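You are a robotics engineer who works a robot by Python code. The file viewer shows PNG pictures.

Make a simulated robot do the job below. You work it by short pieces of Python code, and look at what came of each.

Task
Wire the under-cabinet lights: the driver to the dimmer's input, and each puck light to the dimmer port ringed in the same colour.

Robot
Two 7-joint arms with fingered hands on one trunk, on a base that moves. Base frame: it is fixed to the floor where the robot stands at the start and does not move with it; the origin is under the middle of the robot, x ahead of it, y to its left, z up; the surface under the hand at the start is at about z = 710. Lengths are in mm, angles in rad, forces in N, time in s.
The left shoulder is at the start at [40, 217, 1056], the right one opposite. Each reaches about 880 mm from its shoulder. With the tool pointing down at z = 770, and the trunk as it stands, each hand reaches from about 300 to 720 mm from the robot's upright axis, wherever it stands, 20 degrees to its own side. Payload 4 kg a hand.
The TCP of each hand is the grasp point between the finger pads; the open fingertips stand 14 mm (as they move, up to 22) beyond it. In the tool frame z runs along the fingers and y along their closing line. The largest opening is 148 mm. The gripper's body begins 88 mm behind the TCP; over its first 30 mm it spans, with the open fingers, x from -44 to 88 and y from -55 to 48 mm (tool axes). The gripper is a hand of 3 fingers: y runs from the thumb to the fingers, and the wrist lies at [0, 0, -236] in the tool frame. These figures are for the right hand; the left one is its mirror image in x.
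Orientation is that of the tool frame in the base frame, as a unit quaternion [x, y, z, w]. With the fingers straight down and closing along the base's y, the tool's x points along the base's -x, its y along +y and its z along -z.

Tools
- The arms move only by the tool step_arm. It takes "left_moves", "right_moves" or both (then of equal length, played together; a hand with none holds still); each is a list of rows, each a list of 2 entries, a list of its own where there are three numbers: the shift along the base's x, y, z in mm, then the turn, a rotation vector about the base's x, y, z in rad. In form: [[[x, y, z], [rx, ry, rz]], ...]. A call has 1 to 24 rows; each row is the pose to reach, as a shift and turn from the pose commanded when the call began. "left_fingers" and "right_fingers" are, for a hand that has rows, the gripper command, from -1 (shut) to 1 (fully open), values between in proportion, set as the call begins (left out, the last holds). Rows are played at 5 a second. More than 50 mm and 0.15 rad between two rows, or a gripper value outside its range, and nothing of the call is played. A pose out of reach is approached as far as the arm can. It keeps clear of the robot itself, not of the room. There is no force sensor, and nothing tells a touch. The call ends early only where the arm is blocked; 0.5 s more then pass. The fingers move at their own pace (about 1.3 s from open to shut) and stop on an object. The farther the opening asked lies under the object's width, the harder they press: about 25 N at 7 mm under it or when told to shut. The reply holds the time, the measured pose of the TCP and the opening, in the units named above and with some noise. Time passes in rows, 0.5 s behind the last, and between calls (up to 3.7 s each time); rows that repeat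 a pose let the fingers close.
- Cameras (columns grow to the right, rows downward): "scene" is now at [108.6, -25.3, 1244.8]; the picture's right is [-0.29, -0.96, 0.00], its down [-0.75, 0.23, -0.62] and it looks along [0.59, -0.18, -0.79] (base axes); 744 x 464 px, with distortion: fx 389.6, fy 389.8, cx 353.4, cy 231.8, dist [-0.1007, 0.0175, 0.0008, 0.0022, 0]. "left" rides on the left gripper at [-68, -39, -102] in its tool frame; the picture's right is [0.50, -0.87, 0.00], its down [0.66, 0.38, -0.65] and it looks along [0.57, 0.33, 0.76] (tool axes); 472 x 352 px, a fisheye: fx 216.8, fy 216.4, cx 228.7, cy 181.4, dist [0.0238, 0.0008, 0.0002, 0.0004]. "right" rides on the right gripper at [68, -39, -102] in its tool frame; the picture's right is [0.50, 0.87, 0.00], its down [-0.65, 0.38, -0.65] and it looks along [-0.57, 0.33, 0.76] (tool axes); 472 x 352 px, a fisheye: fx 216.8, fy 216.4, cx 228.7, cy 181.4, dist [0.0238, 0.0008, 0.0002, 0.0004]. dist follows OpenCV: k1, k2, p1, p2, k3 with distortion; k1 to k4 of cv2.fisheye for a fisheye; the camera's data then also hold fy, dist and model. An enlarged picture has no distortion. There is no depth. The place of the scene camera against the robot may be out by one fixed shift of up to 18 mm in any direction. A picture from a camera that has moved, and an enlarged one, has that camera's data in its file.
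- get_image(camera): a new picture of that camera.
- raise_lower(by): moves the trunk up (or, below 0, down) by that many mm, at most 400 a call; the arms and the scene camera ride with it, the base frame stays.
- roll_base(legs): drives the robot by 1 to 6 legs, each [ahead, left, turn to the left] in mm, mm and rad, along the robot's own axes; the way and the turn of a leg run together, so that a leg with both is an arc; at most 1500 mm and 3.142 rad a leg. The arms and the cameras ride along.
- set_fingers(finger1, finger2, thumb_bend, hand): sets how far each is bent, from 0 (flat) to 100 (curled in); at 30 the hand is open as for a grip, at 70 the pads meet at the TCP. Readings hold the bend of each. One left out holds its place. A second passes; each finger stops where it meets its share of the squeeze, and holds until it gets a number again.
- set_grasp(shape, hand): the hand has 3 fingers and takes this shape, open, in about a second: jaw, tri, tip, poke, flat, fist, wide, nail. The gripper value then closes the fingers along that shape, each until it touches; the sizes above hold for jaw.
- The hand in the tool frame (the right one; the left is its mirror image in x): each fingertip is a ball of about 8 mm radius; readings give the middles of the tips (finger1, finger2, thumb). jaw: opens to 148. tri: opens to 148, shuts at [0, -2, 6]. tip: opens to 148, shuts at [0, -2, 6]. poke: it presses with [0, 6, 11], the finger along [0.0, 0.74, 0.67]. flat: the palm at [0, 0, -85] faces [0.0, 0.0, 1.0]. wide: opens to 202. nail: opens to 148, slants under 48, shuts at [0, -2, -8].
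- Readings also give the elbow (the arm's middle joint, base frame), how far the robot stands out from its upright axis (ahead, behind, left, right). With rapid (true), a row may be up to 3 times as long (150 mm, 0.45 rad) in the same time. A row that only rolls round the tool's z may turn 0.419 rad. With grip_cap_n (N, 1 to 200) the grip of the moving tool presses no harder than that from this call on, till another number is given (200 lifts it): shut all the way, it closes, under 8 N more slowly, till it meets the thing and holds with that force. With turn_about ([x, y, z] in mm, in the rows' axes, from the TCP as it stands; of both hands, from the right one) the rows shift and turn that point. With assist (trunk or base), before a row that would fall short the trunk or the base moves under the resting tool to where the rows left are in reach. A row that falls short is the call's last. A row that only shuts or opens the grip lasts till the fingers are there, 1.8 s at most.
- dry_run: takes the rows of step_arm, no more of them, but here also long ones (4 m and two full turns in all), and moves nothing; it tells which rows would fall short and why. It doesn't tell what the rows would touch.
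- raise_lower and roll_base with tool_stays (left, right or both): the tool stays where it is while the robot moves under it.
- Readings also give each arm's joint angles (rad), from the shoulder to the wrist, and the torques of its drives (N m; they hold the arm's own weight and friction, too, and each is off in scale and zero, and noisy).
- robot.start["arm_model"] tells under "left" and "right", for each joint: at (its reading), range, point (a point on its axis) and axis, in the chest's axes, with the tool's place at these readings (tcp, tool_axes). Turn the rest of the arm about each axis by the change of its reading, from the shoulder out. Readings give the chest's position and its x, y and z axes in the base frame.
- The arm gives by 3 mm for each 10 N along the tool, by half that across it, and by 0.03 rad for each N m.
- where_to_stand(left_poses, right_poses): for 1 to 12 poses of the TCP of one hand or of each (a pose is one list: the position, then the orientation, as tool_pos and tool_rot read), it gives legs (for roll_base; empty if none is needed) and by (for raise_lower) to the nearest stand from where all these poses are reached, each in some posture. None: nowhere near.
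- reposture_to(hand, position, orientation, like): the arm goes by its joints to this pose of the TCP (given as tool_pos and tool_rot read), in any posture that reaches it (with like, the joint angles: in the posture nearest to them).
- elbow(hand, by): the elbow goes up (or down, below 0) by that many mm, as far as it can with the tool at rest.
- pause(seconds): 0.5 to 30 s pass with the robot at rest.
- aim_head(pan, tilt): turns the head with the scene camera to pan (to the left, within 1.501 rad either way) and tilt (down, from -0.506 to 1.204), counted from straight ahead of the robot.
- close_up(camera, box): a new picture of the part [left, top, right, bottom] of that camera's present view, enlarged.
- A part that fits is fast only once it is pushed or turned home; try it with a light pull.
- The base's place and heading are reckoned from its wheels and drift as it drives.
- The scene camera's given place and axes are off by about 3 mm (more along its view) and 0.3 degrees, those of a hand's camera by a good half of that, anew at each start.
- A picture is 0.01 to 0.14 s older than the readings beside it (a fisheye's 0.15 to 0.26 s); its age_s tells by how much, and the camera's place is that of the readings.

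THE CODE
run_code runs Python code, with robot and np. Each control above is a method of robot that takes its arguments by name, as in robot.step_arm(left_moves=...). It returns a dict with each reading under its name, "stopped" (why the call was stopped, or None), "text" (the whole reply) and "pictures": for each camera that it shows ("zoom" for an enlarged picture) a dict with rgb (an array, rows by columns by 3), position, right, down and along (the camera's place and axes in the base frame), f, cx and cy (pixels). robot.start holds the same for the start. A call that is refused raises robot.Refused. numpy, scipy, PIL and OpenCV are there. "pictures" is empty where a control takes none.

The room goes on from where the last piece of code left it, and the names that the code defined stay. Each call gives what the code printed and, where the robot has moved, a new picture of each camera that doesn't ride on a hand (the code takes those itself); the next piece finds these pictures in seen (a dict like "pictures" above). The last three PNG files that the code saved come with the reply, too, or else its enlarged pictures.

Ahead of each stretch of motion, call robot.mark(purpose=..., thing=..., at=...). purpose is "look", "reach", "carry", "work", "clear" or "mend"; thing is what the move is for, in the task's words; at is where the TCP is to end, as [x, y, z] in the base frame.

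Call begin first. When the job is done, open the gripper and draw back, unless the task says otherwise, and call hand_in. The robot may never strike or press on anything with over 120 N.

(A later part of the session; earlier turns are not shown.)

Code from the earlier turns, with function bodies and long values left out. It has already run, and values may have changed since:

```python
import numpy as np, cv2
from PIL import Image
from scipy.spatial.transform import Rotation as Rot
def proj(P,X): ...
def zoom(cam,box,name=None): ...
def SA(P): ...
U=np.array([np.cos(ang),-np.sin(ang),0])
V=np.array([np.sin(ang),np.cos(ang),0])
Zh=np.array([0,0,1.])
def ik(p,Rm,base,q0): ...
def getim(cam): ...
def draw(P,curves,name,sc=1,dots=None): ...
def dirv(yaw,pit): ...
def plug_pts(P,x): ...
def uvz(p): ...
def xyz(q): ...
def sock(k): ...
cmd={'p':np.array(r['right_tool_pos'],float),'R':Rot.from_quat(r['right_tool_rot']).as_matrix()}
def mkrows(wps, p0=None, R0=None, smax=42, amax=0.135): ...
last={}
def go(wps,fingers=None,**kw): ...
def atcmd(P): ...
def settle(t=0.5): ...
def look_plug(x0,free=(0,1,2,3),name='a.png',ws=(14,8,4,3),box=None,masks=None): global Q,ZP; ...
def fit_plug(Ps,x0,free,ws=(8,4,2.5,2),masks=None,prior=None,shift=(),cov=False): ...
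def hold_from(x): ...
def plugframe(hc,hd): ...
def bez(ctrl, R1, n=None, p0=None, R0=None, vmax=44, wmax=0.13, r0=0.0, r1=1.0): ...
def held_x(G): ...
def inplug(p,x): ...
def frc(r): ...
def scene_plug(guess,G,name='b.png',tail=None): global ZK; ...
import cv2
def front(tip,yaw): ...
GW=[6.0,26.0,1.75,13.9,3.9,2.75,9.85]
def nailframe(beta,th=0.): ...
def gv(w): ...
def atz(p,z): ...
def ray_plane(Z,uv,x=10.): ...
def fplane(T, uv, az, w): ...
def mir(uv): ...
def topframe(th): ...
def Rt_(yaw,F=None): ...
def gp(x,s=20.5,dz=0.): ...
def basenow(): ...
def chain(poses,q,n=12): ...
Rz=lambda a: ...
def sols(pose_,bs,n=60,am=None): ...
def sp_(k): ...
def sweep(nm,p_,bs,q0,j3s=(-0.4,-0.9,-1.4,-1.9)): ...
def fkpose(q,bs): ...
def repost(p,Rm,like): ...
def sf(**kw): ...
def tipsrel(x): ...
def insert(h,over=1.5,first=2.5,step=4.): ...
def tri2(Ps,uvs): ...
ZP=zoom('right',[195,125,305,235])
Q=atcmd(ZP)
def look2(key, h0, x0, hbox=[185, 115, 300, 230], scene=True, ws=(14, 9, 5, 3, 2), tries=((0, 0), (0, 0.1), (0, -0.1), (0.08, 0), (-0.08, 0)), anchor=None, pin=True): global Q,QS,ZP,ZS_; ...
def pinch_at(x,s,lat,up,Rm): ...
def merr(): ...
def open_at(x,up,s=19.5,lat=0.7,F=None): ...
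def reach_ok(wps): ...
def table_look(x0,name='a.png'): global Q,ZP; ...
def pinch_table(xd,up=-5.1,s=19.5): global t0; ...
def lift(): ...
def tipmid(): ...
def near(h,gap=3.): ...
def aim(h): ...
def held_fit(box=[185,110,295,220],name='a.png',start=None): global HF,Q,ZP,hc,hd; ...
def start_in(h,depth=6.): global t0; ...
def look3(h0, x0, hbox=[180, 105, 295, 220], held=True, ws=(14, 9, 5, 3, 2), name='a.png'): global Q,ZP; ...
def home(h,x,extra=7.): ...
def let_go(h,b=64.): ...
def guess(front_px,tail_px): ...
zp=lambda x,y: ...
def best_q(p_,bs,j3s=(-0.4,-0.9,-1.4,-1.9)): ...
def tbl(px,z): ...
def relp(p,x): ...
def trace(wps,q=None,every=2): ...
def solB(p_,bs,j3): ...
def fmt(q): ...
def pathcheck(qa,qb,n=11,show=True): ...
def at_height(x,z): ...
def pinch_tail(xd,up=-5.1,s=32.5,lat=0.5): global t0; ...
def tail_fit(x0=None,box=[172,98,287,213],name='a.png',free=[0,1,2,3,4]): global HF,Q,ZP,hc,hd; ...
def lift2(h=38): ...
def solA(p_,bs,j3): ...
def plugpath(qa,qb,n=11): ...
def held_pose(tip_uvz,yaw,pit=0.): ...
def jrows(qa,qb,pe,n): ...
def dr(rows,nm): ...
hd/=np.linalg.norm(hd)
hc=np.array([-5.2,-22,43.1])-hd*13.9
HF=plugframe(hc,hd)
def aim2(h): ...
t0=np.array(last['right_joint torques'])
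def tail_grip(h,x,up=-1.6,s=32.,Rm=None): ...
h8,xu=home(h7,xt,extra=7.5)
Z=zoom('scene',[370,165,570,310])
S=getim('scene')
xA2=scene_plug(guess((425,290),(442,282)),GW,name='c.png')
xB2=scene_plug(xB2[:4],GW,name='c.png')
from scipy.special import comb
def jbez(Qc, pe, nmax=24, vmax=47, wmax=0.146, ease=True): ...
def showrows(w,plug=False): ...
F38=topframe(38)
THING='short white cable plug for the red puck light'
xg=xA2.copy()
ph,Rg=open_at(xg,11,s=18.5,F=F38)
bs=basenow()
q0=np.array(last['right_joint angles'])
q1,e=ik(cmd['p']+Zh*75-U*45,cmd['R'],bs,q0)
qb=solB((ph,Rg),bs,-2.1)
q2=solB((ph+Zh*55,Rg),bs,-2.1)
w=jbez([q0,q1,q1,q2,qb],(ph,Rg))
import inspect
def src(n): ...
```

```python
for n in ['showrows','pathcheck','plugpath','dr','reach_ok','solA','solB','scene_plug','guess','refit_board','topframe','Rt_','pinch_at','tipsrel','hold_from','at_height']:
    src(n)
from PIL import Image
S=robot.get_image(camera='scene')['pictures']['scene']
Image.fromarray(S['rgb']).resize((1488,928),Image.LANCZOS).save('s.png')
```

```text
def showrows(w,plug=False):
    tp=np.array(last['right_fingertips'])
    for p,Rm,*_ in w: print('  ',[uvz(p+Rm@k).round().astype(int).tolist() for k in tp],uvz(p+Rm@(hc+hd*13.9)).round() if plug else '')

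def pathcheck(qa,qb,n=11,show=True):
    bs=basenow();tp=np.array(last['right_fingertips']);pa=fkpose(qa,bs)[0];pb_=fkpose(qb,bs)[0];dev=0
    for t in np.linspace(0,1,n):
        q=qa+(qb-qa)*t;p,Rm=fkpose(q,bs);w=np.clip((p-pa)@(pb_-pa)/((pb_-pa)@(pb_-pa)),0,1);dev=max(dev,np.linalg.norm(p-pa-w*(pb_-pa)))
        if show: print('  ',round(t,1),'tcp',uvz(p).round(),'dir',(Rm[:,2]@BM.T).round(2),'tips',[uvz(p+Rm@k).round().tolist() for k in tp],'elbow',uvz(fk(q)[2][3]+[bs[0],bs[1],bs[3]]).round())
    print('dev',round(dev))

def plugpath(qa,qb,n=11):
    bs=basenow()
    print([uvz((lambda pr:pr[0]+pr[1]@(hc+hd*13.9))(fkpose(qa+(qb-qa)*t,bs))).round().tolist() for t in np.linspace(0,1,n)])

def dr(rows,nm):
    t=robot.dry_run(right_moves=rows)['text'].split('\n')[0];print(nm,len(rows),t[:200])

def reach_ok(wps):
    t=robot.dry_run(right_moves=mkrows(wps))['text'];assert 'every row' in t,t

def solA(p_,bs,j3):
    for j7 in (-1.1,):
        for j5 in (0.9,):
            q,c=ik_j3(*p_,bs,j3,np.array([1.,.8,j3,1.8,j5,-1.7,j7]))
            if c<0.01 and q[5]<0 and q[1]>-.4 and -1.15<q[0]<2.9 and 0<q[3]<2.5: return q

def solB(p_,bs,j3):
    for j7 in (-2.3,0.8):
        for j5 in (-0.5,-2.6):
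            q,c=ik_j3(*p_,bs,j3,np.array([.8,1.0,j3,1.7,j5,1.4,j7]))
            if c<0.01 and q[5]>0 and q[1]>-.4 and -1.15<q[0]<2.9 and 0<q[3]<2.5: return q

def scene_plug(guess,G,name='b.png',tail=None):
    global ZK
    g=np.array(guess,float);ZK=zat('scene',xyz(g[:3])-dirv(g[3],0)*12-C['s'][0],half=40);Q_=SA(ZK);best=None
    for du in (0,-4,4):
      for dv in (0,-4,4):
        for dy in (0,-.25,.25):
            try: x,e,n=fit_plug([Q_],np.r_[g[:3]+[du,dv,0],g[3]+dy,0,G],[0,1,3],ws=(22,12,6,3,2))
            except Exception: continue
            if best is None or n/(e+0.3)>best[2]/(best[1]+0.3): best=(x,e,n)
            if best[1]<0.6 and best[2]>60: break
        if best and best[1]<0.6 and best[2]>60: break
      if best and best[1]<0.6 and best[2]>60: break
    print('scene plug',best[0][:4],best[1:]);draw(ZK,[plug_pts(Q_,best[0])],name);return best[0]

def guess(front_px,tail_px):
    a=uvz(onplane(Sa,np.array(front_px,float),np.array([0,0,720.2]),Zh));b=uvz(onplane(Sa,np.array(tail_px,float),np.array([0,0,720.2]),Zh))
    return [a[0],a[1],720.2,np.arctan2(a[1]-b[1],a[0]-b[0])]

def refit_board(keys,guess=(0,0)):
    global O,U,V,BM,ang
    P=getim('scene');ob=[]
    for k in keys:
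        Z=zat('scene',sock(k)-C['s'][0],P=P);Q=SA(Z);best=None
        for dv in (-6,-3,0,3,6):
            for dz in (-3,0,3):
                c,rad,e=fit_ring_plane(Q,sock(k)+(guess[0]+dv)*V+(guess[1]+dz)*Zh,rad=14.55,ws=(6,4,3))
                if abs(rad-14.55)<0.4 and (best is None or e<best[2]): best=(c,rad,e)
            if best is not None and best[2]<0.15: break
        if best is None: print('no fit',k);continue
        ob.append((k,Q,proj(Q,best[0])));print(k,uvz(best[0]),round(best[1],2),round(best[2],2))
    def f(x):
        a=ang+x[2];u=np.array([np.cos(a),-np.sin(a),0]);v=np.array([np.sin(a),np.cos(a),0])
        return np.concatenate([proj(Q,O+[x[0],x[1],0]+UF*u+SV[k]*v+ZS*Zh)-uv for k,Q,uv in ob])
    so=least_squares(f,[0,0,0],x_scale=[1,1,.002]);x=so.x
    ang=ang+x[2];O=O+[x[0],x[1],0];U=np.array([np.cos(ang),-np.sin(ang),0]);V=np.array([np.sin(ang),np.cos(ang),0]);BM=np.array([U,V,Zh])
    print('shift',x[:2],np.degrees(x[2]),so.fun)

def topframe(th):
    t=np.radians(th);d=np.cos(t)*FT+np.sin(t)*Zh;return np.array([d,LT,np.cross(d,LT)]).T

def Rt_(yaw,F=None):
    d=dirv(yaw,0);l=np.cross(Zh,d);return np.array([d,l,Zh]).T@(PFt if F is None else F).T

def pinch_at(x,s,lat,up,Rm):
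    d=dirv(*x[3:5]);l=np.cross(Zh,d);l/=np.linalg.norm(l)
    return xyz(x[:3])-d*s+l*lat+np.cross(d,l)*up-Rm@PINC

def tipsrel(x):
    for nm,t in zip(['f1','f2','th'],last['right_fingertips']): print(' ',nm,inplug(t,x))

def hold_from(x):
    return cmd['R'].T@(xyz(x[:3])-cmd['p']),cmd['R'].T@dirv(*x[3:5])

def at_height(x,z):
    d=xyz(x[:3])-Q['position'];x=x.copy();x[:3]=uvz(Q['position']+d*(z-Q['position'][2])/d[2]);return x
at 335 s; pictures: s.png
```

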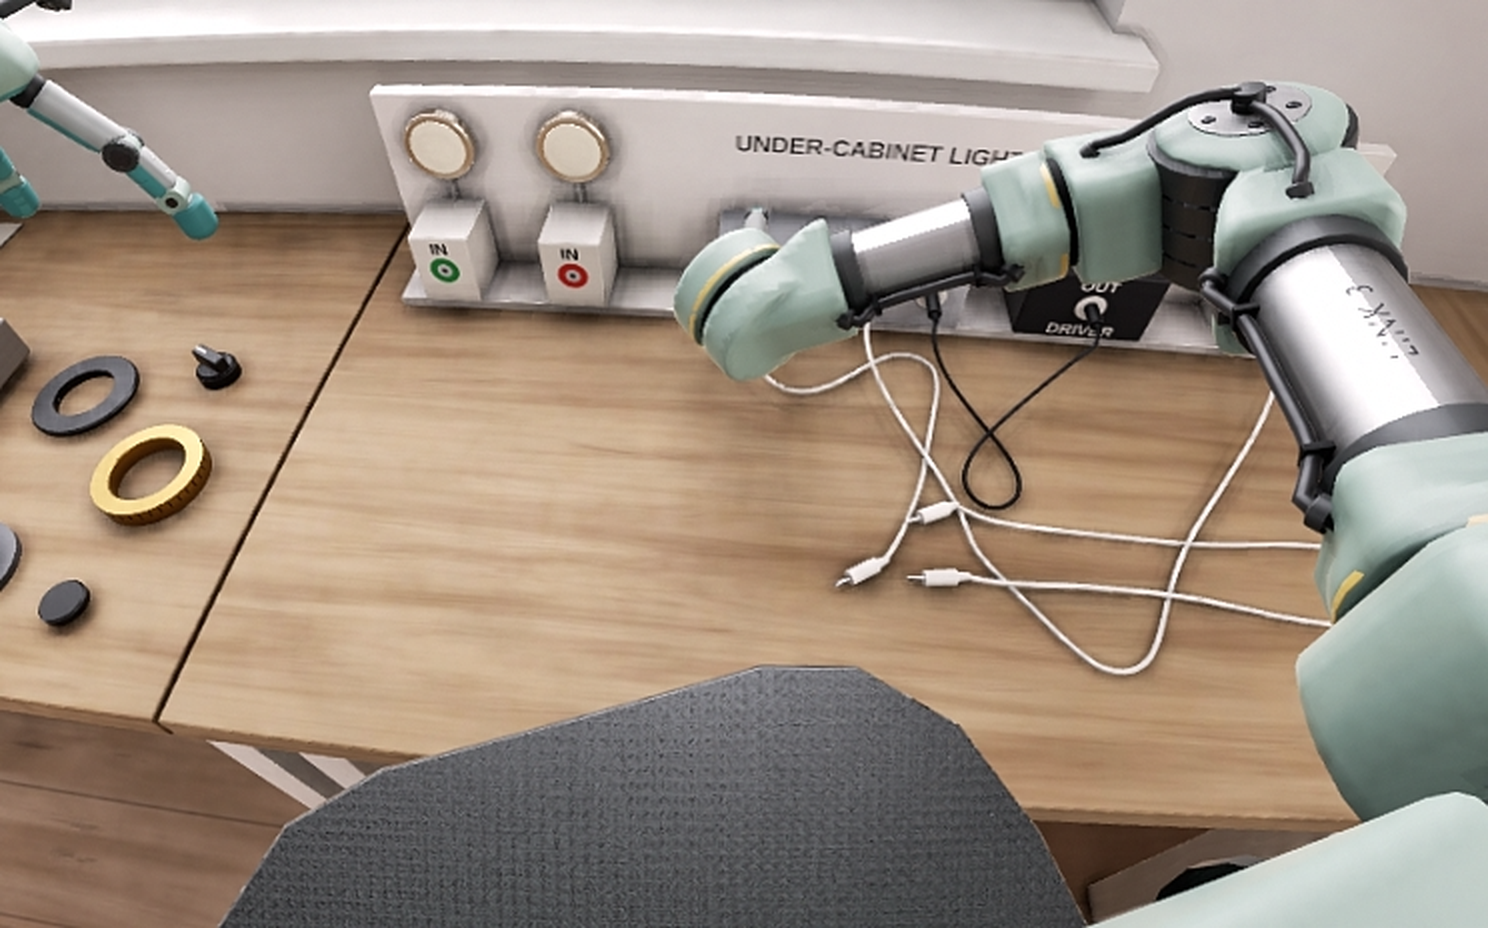

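```python
showrows(w[:8])
reach_ok_=robot.dry_run(right_moves=mkrows(w,amax=.149))['text'].split('\n')[0];print(reach_ok_)
assert 'every row' in reach_ok_
robot.mark(purpose='reach',thing=THING,at=[float(v) for v in ph])
r=go(w,amax=.149);r=settle()
print(last['right_joint angles'] if 'right_joint angles' in last else list(last))
xd=table_look(xg)
```

```text
[[664, 178, 773], [664, 212, 771], [716, 195, 836]] 
   [[652, 187, 804], [650, 221, 804], [703, 202, 868]] 
   [[655, 203, 820], [650, 237, 823], [702, 217, 887]] 
   [[658, 221, 834], [649, 253, 839], [702, 233, 903]] 
   [[658, 237, 847], [646, 268, 853], [699, 249, 918]] 
   [[655, 252, 860], [638, 281, 868], [691, 266, 934]] 
   [[647, 264, 872], [628, 291, 880], [679, 279, 947]] 
   [[637, 273, 881], [614, 297, 889], [663, 290, 958]] 
every row is in reach
t 339.9 stopped None | tcp uvz [425.03  86.88 741.6 ] meas-cmd [-0.16 -2.37  1.26] rot err mrad [ 1.14 -2.25 -2.17]
  bend [64.0, 64.0, 38.0] w 69.3 tips [[17.0, 8.1, 5.1], [-16.8, 10.7, 6.0], [-0.2, -73.0, 5.4]]
  q [1.829, 1.107, -2.361, 2.0, -1.131, 0.84, -1.639] tq [18.69, -1.84, 5.38, 0.57, 0.26, 0.12, 0.17] elbow [ 400.49 -250.29 1079.3 ] chest z 1052.6
t 340.4 stopped None | tcp uvz [424.75  86.77 741.2 ] meas-cmd [-0.44 -2.48  0.86] rot err mrad [-4.54 -0.93 -0.93]
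  bend [64.0, 64.0, 38.0] w 69.3 tips [[17.0, 8.1, 5.1], [-16.8, 10.7, 6.0], [-0.2, -73.0, 5.4]]
  q [1.829, 1.105, -2.363, 2.0, -1.133, 0.84, -1.635] tq [18.23, -1.89, 5.45, 0.25, 0.27, -0.01, 0.21] elbow [ 401.55 -248.9  1077.3 ] chest z 1052.7
[1.829, 1.105, -2.363, 2.0, -1.133, 0.84, -1.635]
plug [419.18 104.33 718.83   2.15] change [ 1.36  2.43  0.13 -0.  ] 0.21 67
  f1 [-19.17 -13.85  12.51]
  f2 [-20.67  19.95  10.2 ]
  th [44.92  3.36 62.2 ]
at 340 s; pictures: scene, a.png
```

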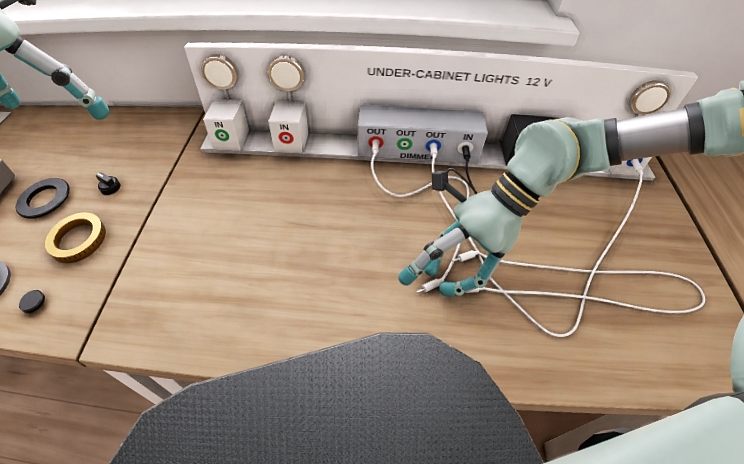

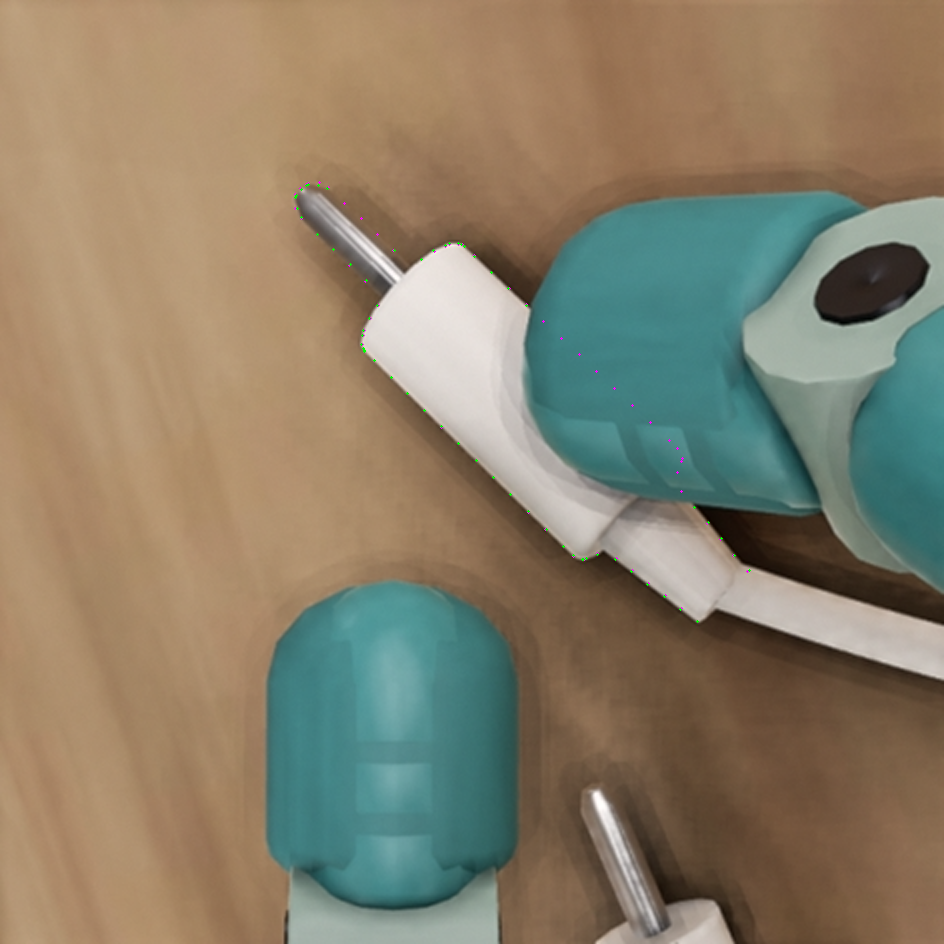

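```python
def pinch_table2(xd,up=-4.3,s=18.5,F=None):
    global t0
    t0=np.array(last['right_joint torques'])
    p1,R1=open_at(xd,3.5,s,F=F);p2,R2=open_at(xd,up,s,F=F)
    robot.mark(purpose='reach',thing=THING,at=[float(v) for v in p2])
    r=go([(p1,R1,8),(p2,R2,4.5)]);print('F',frc(r))
    r=sf(finger1=70,finger2=70);print('F',frc(r))
    x=xd.copy();x[:3]=uvz(xyz(xd[:3])-merr()+dirv(xd[3],0)*3)
    x=look_plug(x,ws=(20,14,8,4,2));tipsrel(x);return x
x=pinch_table2(xd,F=F38)
```

```text
t 341.6 stopped None | tcp uvz [428.1   89.72 728.2 ] meas-cmd [ 1.55 -1.95  3.03] rot err mrad [-4.54 -0.93 -0.76]
  bend [65.0, 64.0, 38.0] w 67.4 tips [[14.9, 7.5, 6.8], [-15.6, 7.7, 5.6], [-0.2, -73.0, 5.4]]
  q [1.731, 1.108, -2.264, 1.974, -1.185, 0.864, -1.618] tq [15.28, -1.31, 4.06, 0.0, -0.31, -0.35, 0.16] elbow [ 402.48 -250.15 1058.8 ] chest z 1051.5
F [ 0.42  1.93 -7.38]
t 343.2 stopped None | tcp uvz [428.78  91.5  729.3 ] meas-cmd [ 2.24 -0.17  4.13] rot err mrad [ 0.27 -0.57 -1.35]
  bend [66.0, 66.0, 38.0] w 63.2 tips [[12.3, 4.6, 8.9], [-12.8, 4.7, 7.6], [-0.2, -73.0, 5.4]]
  q [1.73, 1.108, -2.262, 1.974, -1.183, 0.862, -1.62] tq [13.55, -1.68, 3.89, 0.32, -0.14, 0.08, 0.19] elbow [ 402.48 -250.15 1058.8 ] chest z 1051.4
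F [-1.53  1.38 -7.16]
plug [417.74 107.82 715.69   2.14   0.  ] [0.34, 68] rel [22.24  1.25  0.98]
  f1 [-16.42 -11.01  -0.37]
  f2 [-17.45  14.08   0.59]
  th [42.5   1.84 50.16]
at 343 s; pictures: scene, a.png
```

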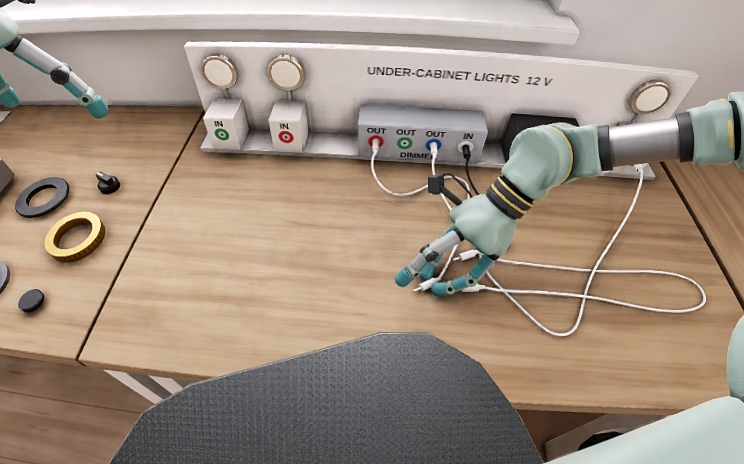

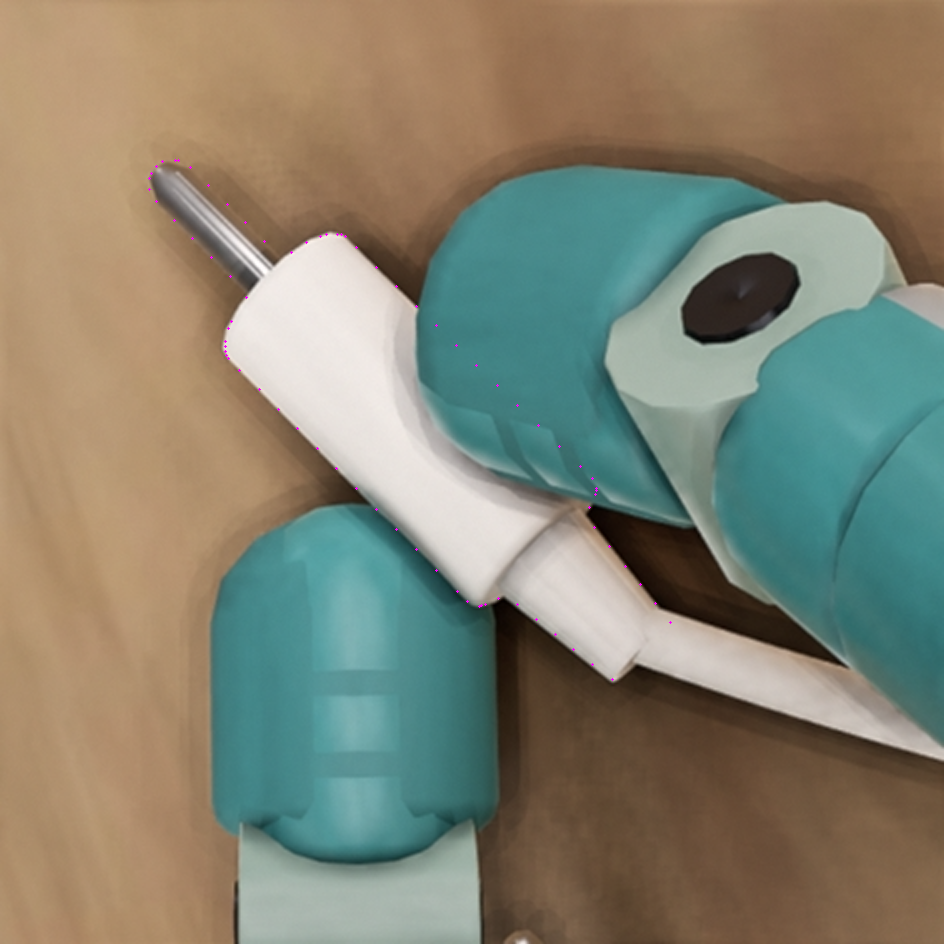

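```python
hc,hd=hold_from(x)
robot.mark(purpose='carry',thing=THING,at=[float(v) for v in sock('pr')-U*45])
p0=cmd['p'].copy()
r=go([(p0+Zh*4,cmd['R']),(p0+Zh*12,cmd['R']),(p0+Zh*28,cmd['R'])]);r=settle()
def held_fit(box=[185,110,295,220],name='a.png',th=49,ss=(21.5,19,24)):
    global ZP,Q,hc,hd,HF
    ZP=zoom('right',box);Q=atcmd(ZP);m=tipmid();res_=[]
    c2=cmd['p']+cmd['R']@np.array(last['right_fingertips'][1]);u2=proj(Q,c2);r2=Q['f']*11/np.linalg.norm(c2-Q['position'])
    mask=lambda p:np.linalg.norm(p-u2)>r2
    s0=ss[0]
    for s,up,dp in ((s0,1.5,0),(s0,3.5,0),(s0,-.5,0),(ss[1],1.5,0),(ss[2],1.5,0),(s0,1.5,-.1),(s0,1.5,.1),(None,0,0)):
        if s is None: x0=held_x(GW)
        else:
            F=topframe(th-np.degrees(dp));d=cmd['R']@F[:,0]
            f=cmd['p']+cmd['R']@(m+F@np.array([s,-1.1,-up]));x0=np.r_[uvz(f),np.arctan2(d@V,d@U),np.arcsin(d[2]),GW]
        try: x,e,n=fit_plug([Q],x0,[0,1,2,3,4],ws=(16,10,6,3,2),masks=[mask],prior=lambda y:np.r_[[0.5*(inplug(m,y)[1]-1.1)]*6,[12*hold_from(y)[1][0]]*4])
        except Exception: continue
        res_.append((n/(e+0.3),x,e,n,fit_plug.edges))
    res_.sort(key=lambda a:-a[0])
    for a in res_[:3]: c_,d_=hold_from(a[1]);print('  cand',round(a[0]),'mid',inplug(m,a[1]),'dir',d_@topframe(49),'tip',c_+d_*13.9,a[2:4])
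    x=res_[0][1];draw(ZP,[plug_pts(Q,x)],name,2,dots=res_[0][4]);hc,hd=hold_from(x);HF=plugframe(hc,hd);return x
x=held_fit(th=40,ss=(17.5,15,20));print(x[:5],hc,hd)
```

```text
t 345.2 stopped None | tcp uvz [426.24  91.67 754.1 ] meas-cmd [-0.31 -0.    0.93] rot err mrad [-3.16  0.52 -2.7 ]
  bend [65.0, 66.0, 38.0] w 63.8 tips [[12.0, 4.5, 9.3], [-11.0, 4.4, 10.1], [-0.2, -73.0, 5.4]]
  q [1.78, 1.138, -2.225, 2.014, -1.22, 0.935, -1.574] tq [18.53, -2.12, 5.57, 1.49, 0.27, 0.07, 0.29] elbow [ 394.59 -256.54 1068.6 ] chest z 1048.8
t 345.7 stopped None | tcp uvz [426.16  91.86 754.4 ] meas-cmd [-0.38  0.19  1.23] rot err mrad [-2.29 -1.16 -3.35]
  bend [65.0, 66.0, 38.0] w 63.8 tips [[12.0, 4.5, 9.3], [-11.0, 4.4, 10.1], [-0.2, -73.0, 5.4]]
  q [1.78, 1.138, -2.225, 2.014, -1.22, 0.934, -1.573] tq [18.01, -1.65, 5.54, 0.9, 0.27, 0.09, 0.11] elbow [ 394.59 -256.54 1068.6 ] chest z 1048.8
  cand 66 mid [-18.27   1.08   4.28] dir [ 0.97 -0.    0.22] tip [  1.63 -19.    32.13] (0.02, 21)
  cand 63 mid [-22.34   1.11   3.  ] dir [ 0.99 -0.    0.14] tip [  1.61 -21.    35.68] (0.0, 19)
  cand 60 mid [-23.96   1.11   3.4 ] dir [0.99 0.   0.16] tip [  1.6  -22.5   36.51] (0.0, 18)
[416.56 110.05 739.1    2.14   0.03] [ 1.61 -7.77 23.93] [ 0.   -0.81  0.59]
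at 346 s; pictures: scene, a.png
```

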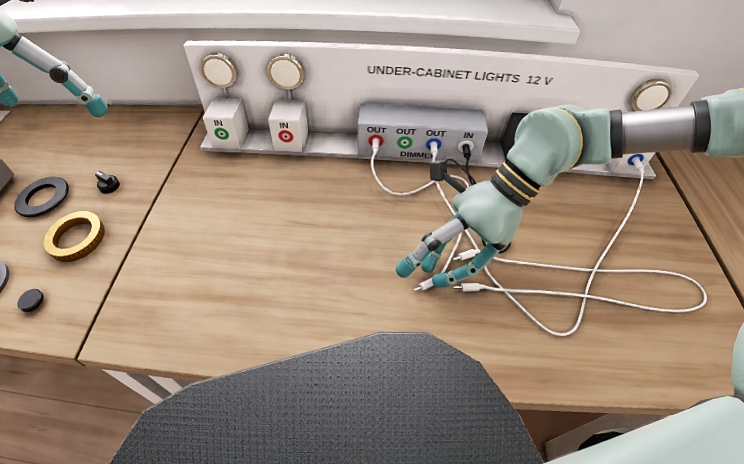

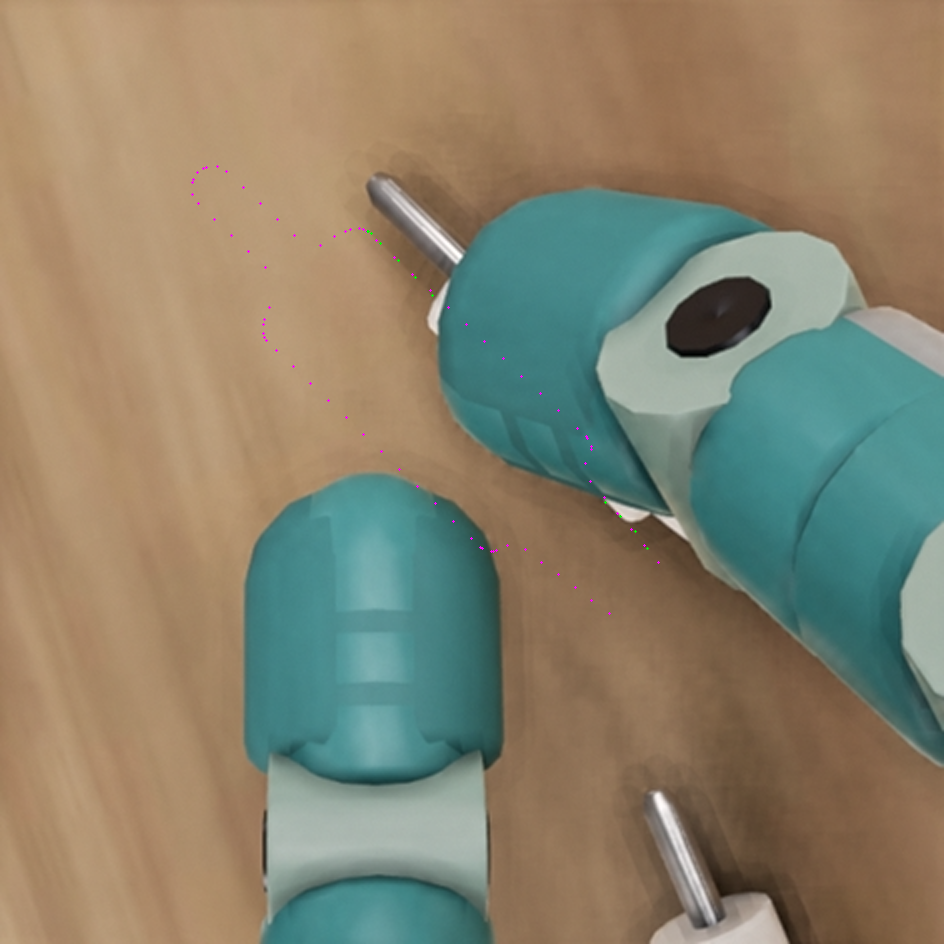

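```python
xg=np.r_[420.0,107.4,718.7,2.14,0,GW]
ph,Rg=open_at(xg,10,s=18.5)
robot.mark(purpose='mend',thing=THING,at=[float(v) for v in ph])
r=sf(finger1=64,finger2=64)
w=bez([ph],Rg,wmax=0.1);print(len(w));reach_ok(w)
r=go(w);r=settle()
xd=table_look(xg)
P=getim('right');Image.fromarray(P['rgb']).resize((1416,1056),Image.LANCZOS).save('b.png')
```

```text
t 346.6 stopped None | tcp uvz [426.13  91.95 754.3 ] meas-cmd [-0.42  0.28  1.13] rot err mrad [-2.29 -1.16 -3.35]
  bend [64.0, 64.0, 38.0] w 69.5 tips [[17.3, 10.3, 5.3], [-17.6, 10.0, 6.1], [-0.2, -73.0, 5.4]]
  q [1.78, 1.136, -2.225, 2.014, -1.22, 0.934, -1.573] tq [18.0, -1.36, 6.37, 0.0, 0.32, 0.05, 0.22] elbow [ 394.59 -256.54 1068.6 ] chest z 1048.8
4
t 348.0 stopped None | tcp uvz [428.22  92.36 740.5 ] meas-cmd [-0.2  -0.57  0.62] rot err mrad [-0.87  2.14 -0.27]
  bend [64.0, 64.0, 38.0] w 69.5 tips [[17.3, 10.3, 5.3], [-17.6, 10.0, 6.1], [-0.2, -73.0, 5.4]]
  q [1.587, 1.164, -2.114, 1.873, -0.967, 0.981, -1.915] tq [16.82, -0.43, 6.14, 0.25, 0.42, 0.42, 0.09] elbow [ 390.95 -263.05 1037.3 ] chest z 1048.8
t 348.5 stopped None | tcp uvz [428.32  92.4  740.3 ] meas-cmd [-0.11 -0.53  0.42] rot err mrad [-2.49  1.31 -0.19]
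  bend [64.0, 64.0, 38.0] w 69.5 tips [[17.3, 10.3, 5.3], [-17.6, 10.0, 6.1], [-0.2, -73.0, 5.4]]
  q [1.587, 1.164, -2.114, 1.873, -0.967, 0.981, -1.915] tq [18.21, -0.19, 5.57, 0.75, 0.33, 0.27, 0.18] elbow [ 390.95 -263.05 1037.3 ] chest z 1048.8
plug [419.47 107.68 718.     2.13] change [-0.53  0.28 -0.7  -0.01] 0.26 74
  f1 [-19.88 -17.04  10.63]
  f2 [-19.34  17.86  10.33]
  th [34.72  0.86 73.43]
at 348 s; pictures: scene, a.png, b.png
```

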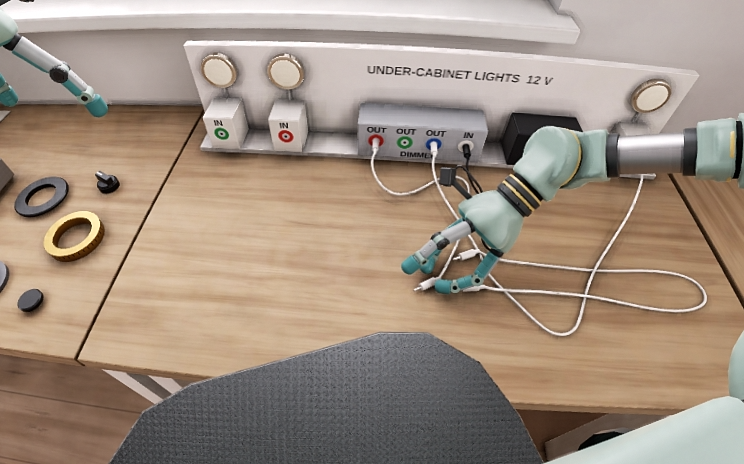

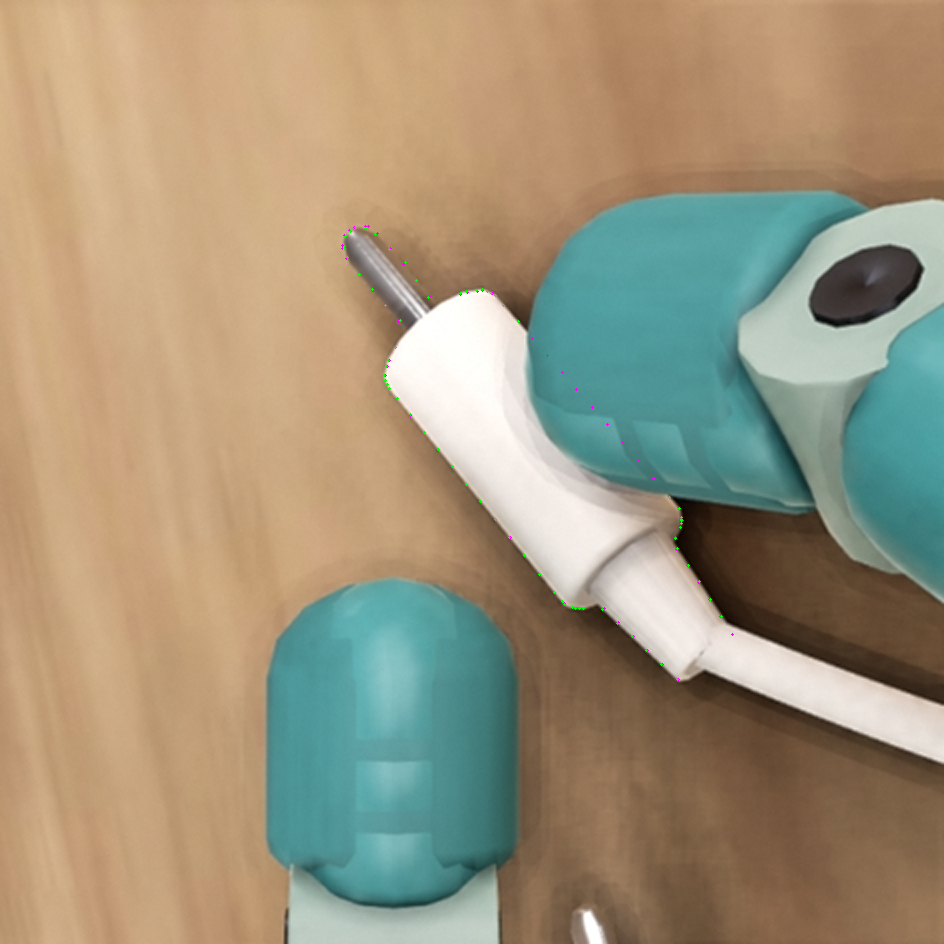

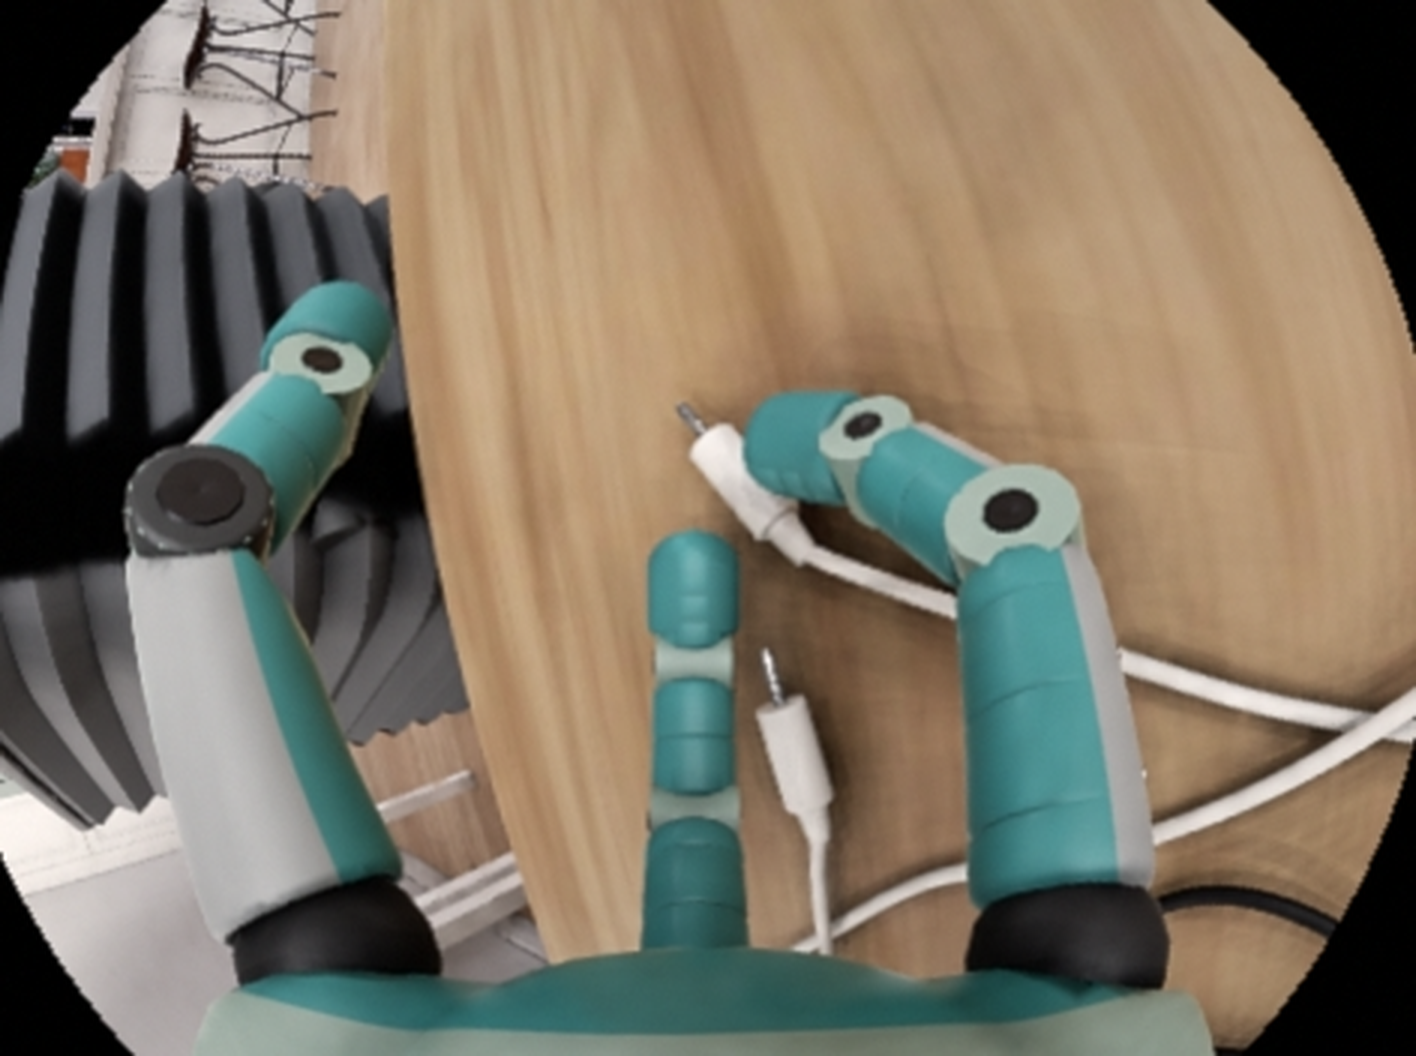

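```python
x=pinch_table2(xd,up=-5.1,s=19.0)
```

```text
t 349.7 stopped None | tcp uvz [427.65  92.99 728.3 ] meas-cmd [-0.41  0.27  4.22] rot err mrad [-0.34  1.12  0.08]
  bend [65.0, 65.0, 38.0] w 66.9 tips [[16.8, 7.9, 5.1], [-15.9, 7.8, 6.1], [-0.2, -73.0, 5.4]]
  q [1.545, 1.155, -2.107, 1.855, -0.955, 0.955, -1.932] tq [14.23, 0.42, 2.96, 0.19, -0.41, -0.45, 0.19] elbow [ 391.27 -262.5  1030.4 ] chest z 1048.9
F [ 0.02  2.82 -8.89]
t 351.4 stopped None | tcp uvz [428.6   93.05 726.2 ] meas-cmd [0.54 0.32 2.12] rot err mrad [-0.72  1.85 -1.74]
  bend [66.0, 66.0, 38.0] w 60.1 tips [[14.0, 1.3, 10.0], [-12.9, 0.0, 10.4], [-0.2, -73.0, 5.4]]
  q [1.541, 1.155, -2.107, 1.855, -0.953, 0.951, -1.934] tq [14.27, -0.16, 4.73, 0.72, 0.04, -0.01, 0.19] elbow [ 391.27 -262.5  1030.4 ] chest z 1048.8
F [-0.74  2.29 -4.77]
plug [417.56 112.53 716.38   2.14   0.  ] [0.34, 69] rel [24.54  1.89 -1.39]
  f1 [-15.77 -12.19   0.16]
  f2 [-14.37  14.7    0.88]
  th [29.63  1.59 59.25]
at 351 s; pictures: scene, a.png
```

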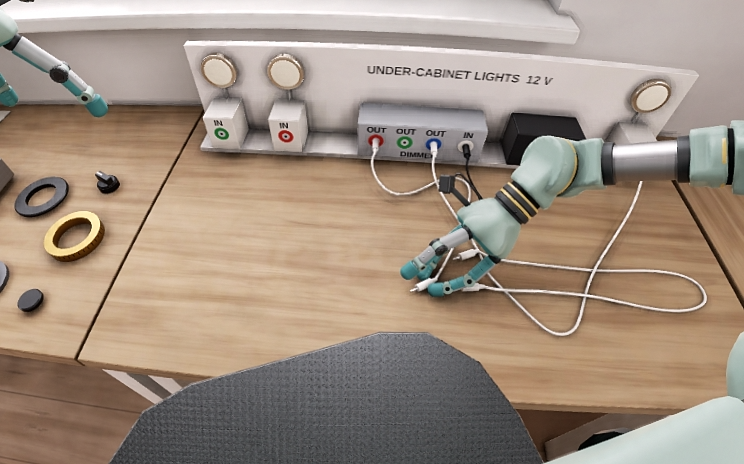

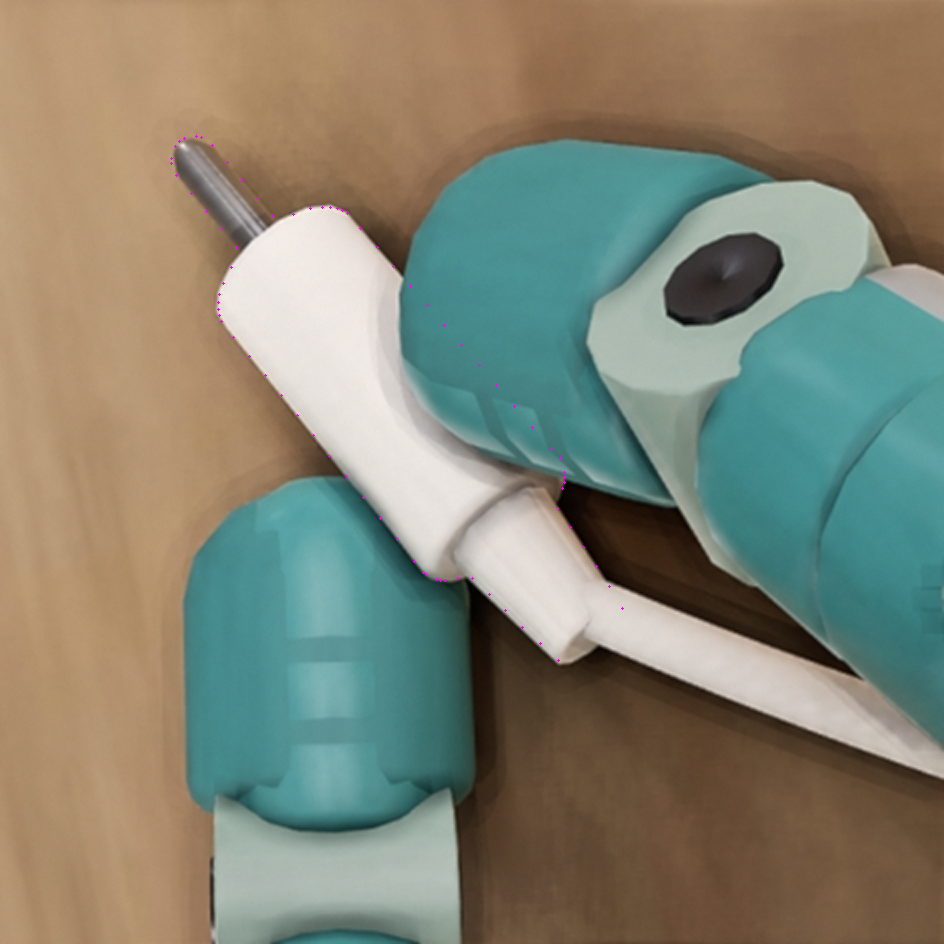

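```python
hc,hd=hold_from(x)
robot.mark(purpose='carry',thing=THING,at=[float(v) for v in sock('pr')-U*45])
p0=cmd['p'].copy()
r=go([(p0+Zh*4,cmd['R']),(p0+Zh*12,cmd['R']),(p0+Zh*28,cmd['R'])]);r=settle()
x=held_fit(th=49,ss=(17.5,15,20));print(x[:5],hc,hd)
P=getim('right');Image.fromarray(P['rgb']).resize((1416,1056),Image.LANCZOS).save('b.png')
```

```text
t 352.6 stopped None | tcp uvz [427.87  91.89 750.6 ] meas-cmd [-0.19 -0.83 -1.48] rot err mrad [-1.92  4.22 -2.72]
  bend [64.0, 64.0, 38.0] w 61.0 tips [[15.7, 1.1, 11.9], [-15.5, 1.3, 13.0], [-0.2, -73.0, 5.4]]
  q [1.6, 1.182, -2.1, 1.895, -0.986, 0.991, -1.878] tq [17.99, -0.24, 6.09, 0.46, 0.33, 0.38, 0.14] elbow [ 383.93 -265.97 1039.9 ] chest z 1049.5
t 353.1 stopped None | tcp uvz [428.34  91.54 750.7 ] meas-cmd [ 0.28 -1.18 -1.38] rot err mrad [-1.92  4.22 -2.72]
  bend [64.0, 64.0, 38.0] w 61.0 tips [[15.7, 1.1, 11.9], [-15.5, 1.3, 13.0], [-0.2, -73.0, 5.4]]
  q [1.6, 1.182, -2.098, 1.894, -0.986, 0.993, -1.88] tq [16.55, -0.25, 6.16, 0.37, 0.43, 0.31, 0.01] elbow [ 383.93 -265.97 1039.9 ] chest z 1049.5
  cand 70 mid [-10.04   1.1   -2.5 ] dir [0.99 0.   0.11] tip [  1.18 -18.13  26.79] (0.03, 23)
  cand 58 mid [-23.04   1.09   3.08] dir [ 0.98  0.   -0.18] tip [  1.16 -15.06  45.76] (0.01, 18)
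  cand 57 mid [-204.89    1.1    -8.88] dir [ 0.99 -0.   -0.16] tip [   1.27 -121.78  193.62] (0.0, 17)
[419.32 108.84 746.62   2.13   0.11] [ 1.19 -7.88 17.4 ] [-0.   -0.74  0.68]
at 353 s; pictures: scene, a.png, b.png
```

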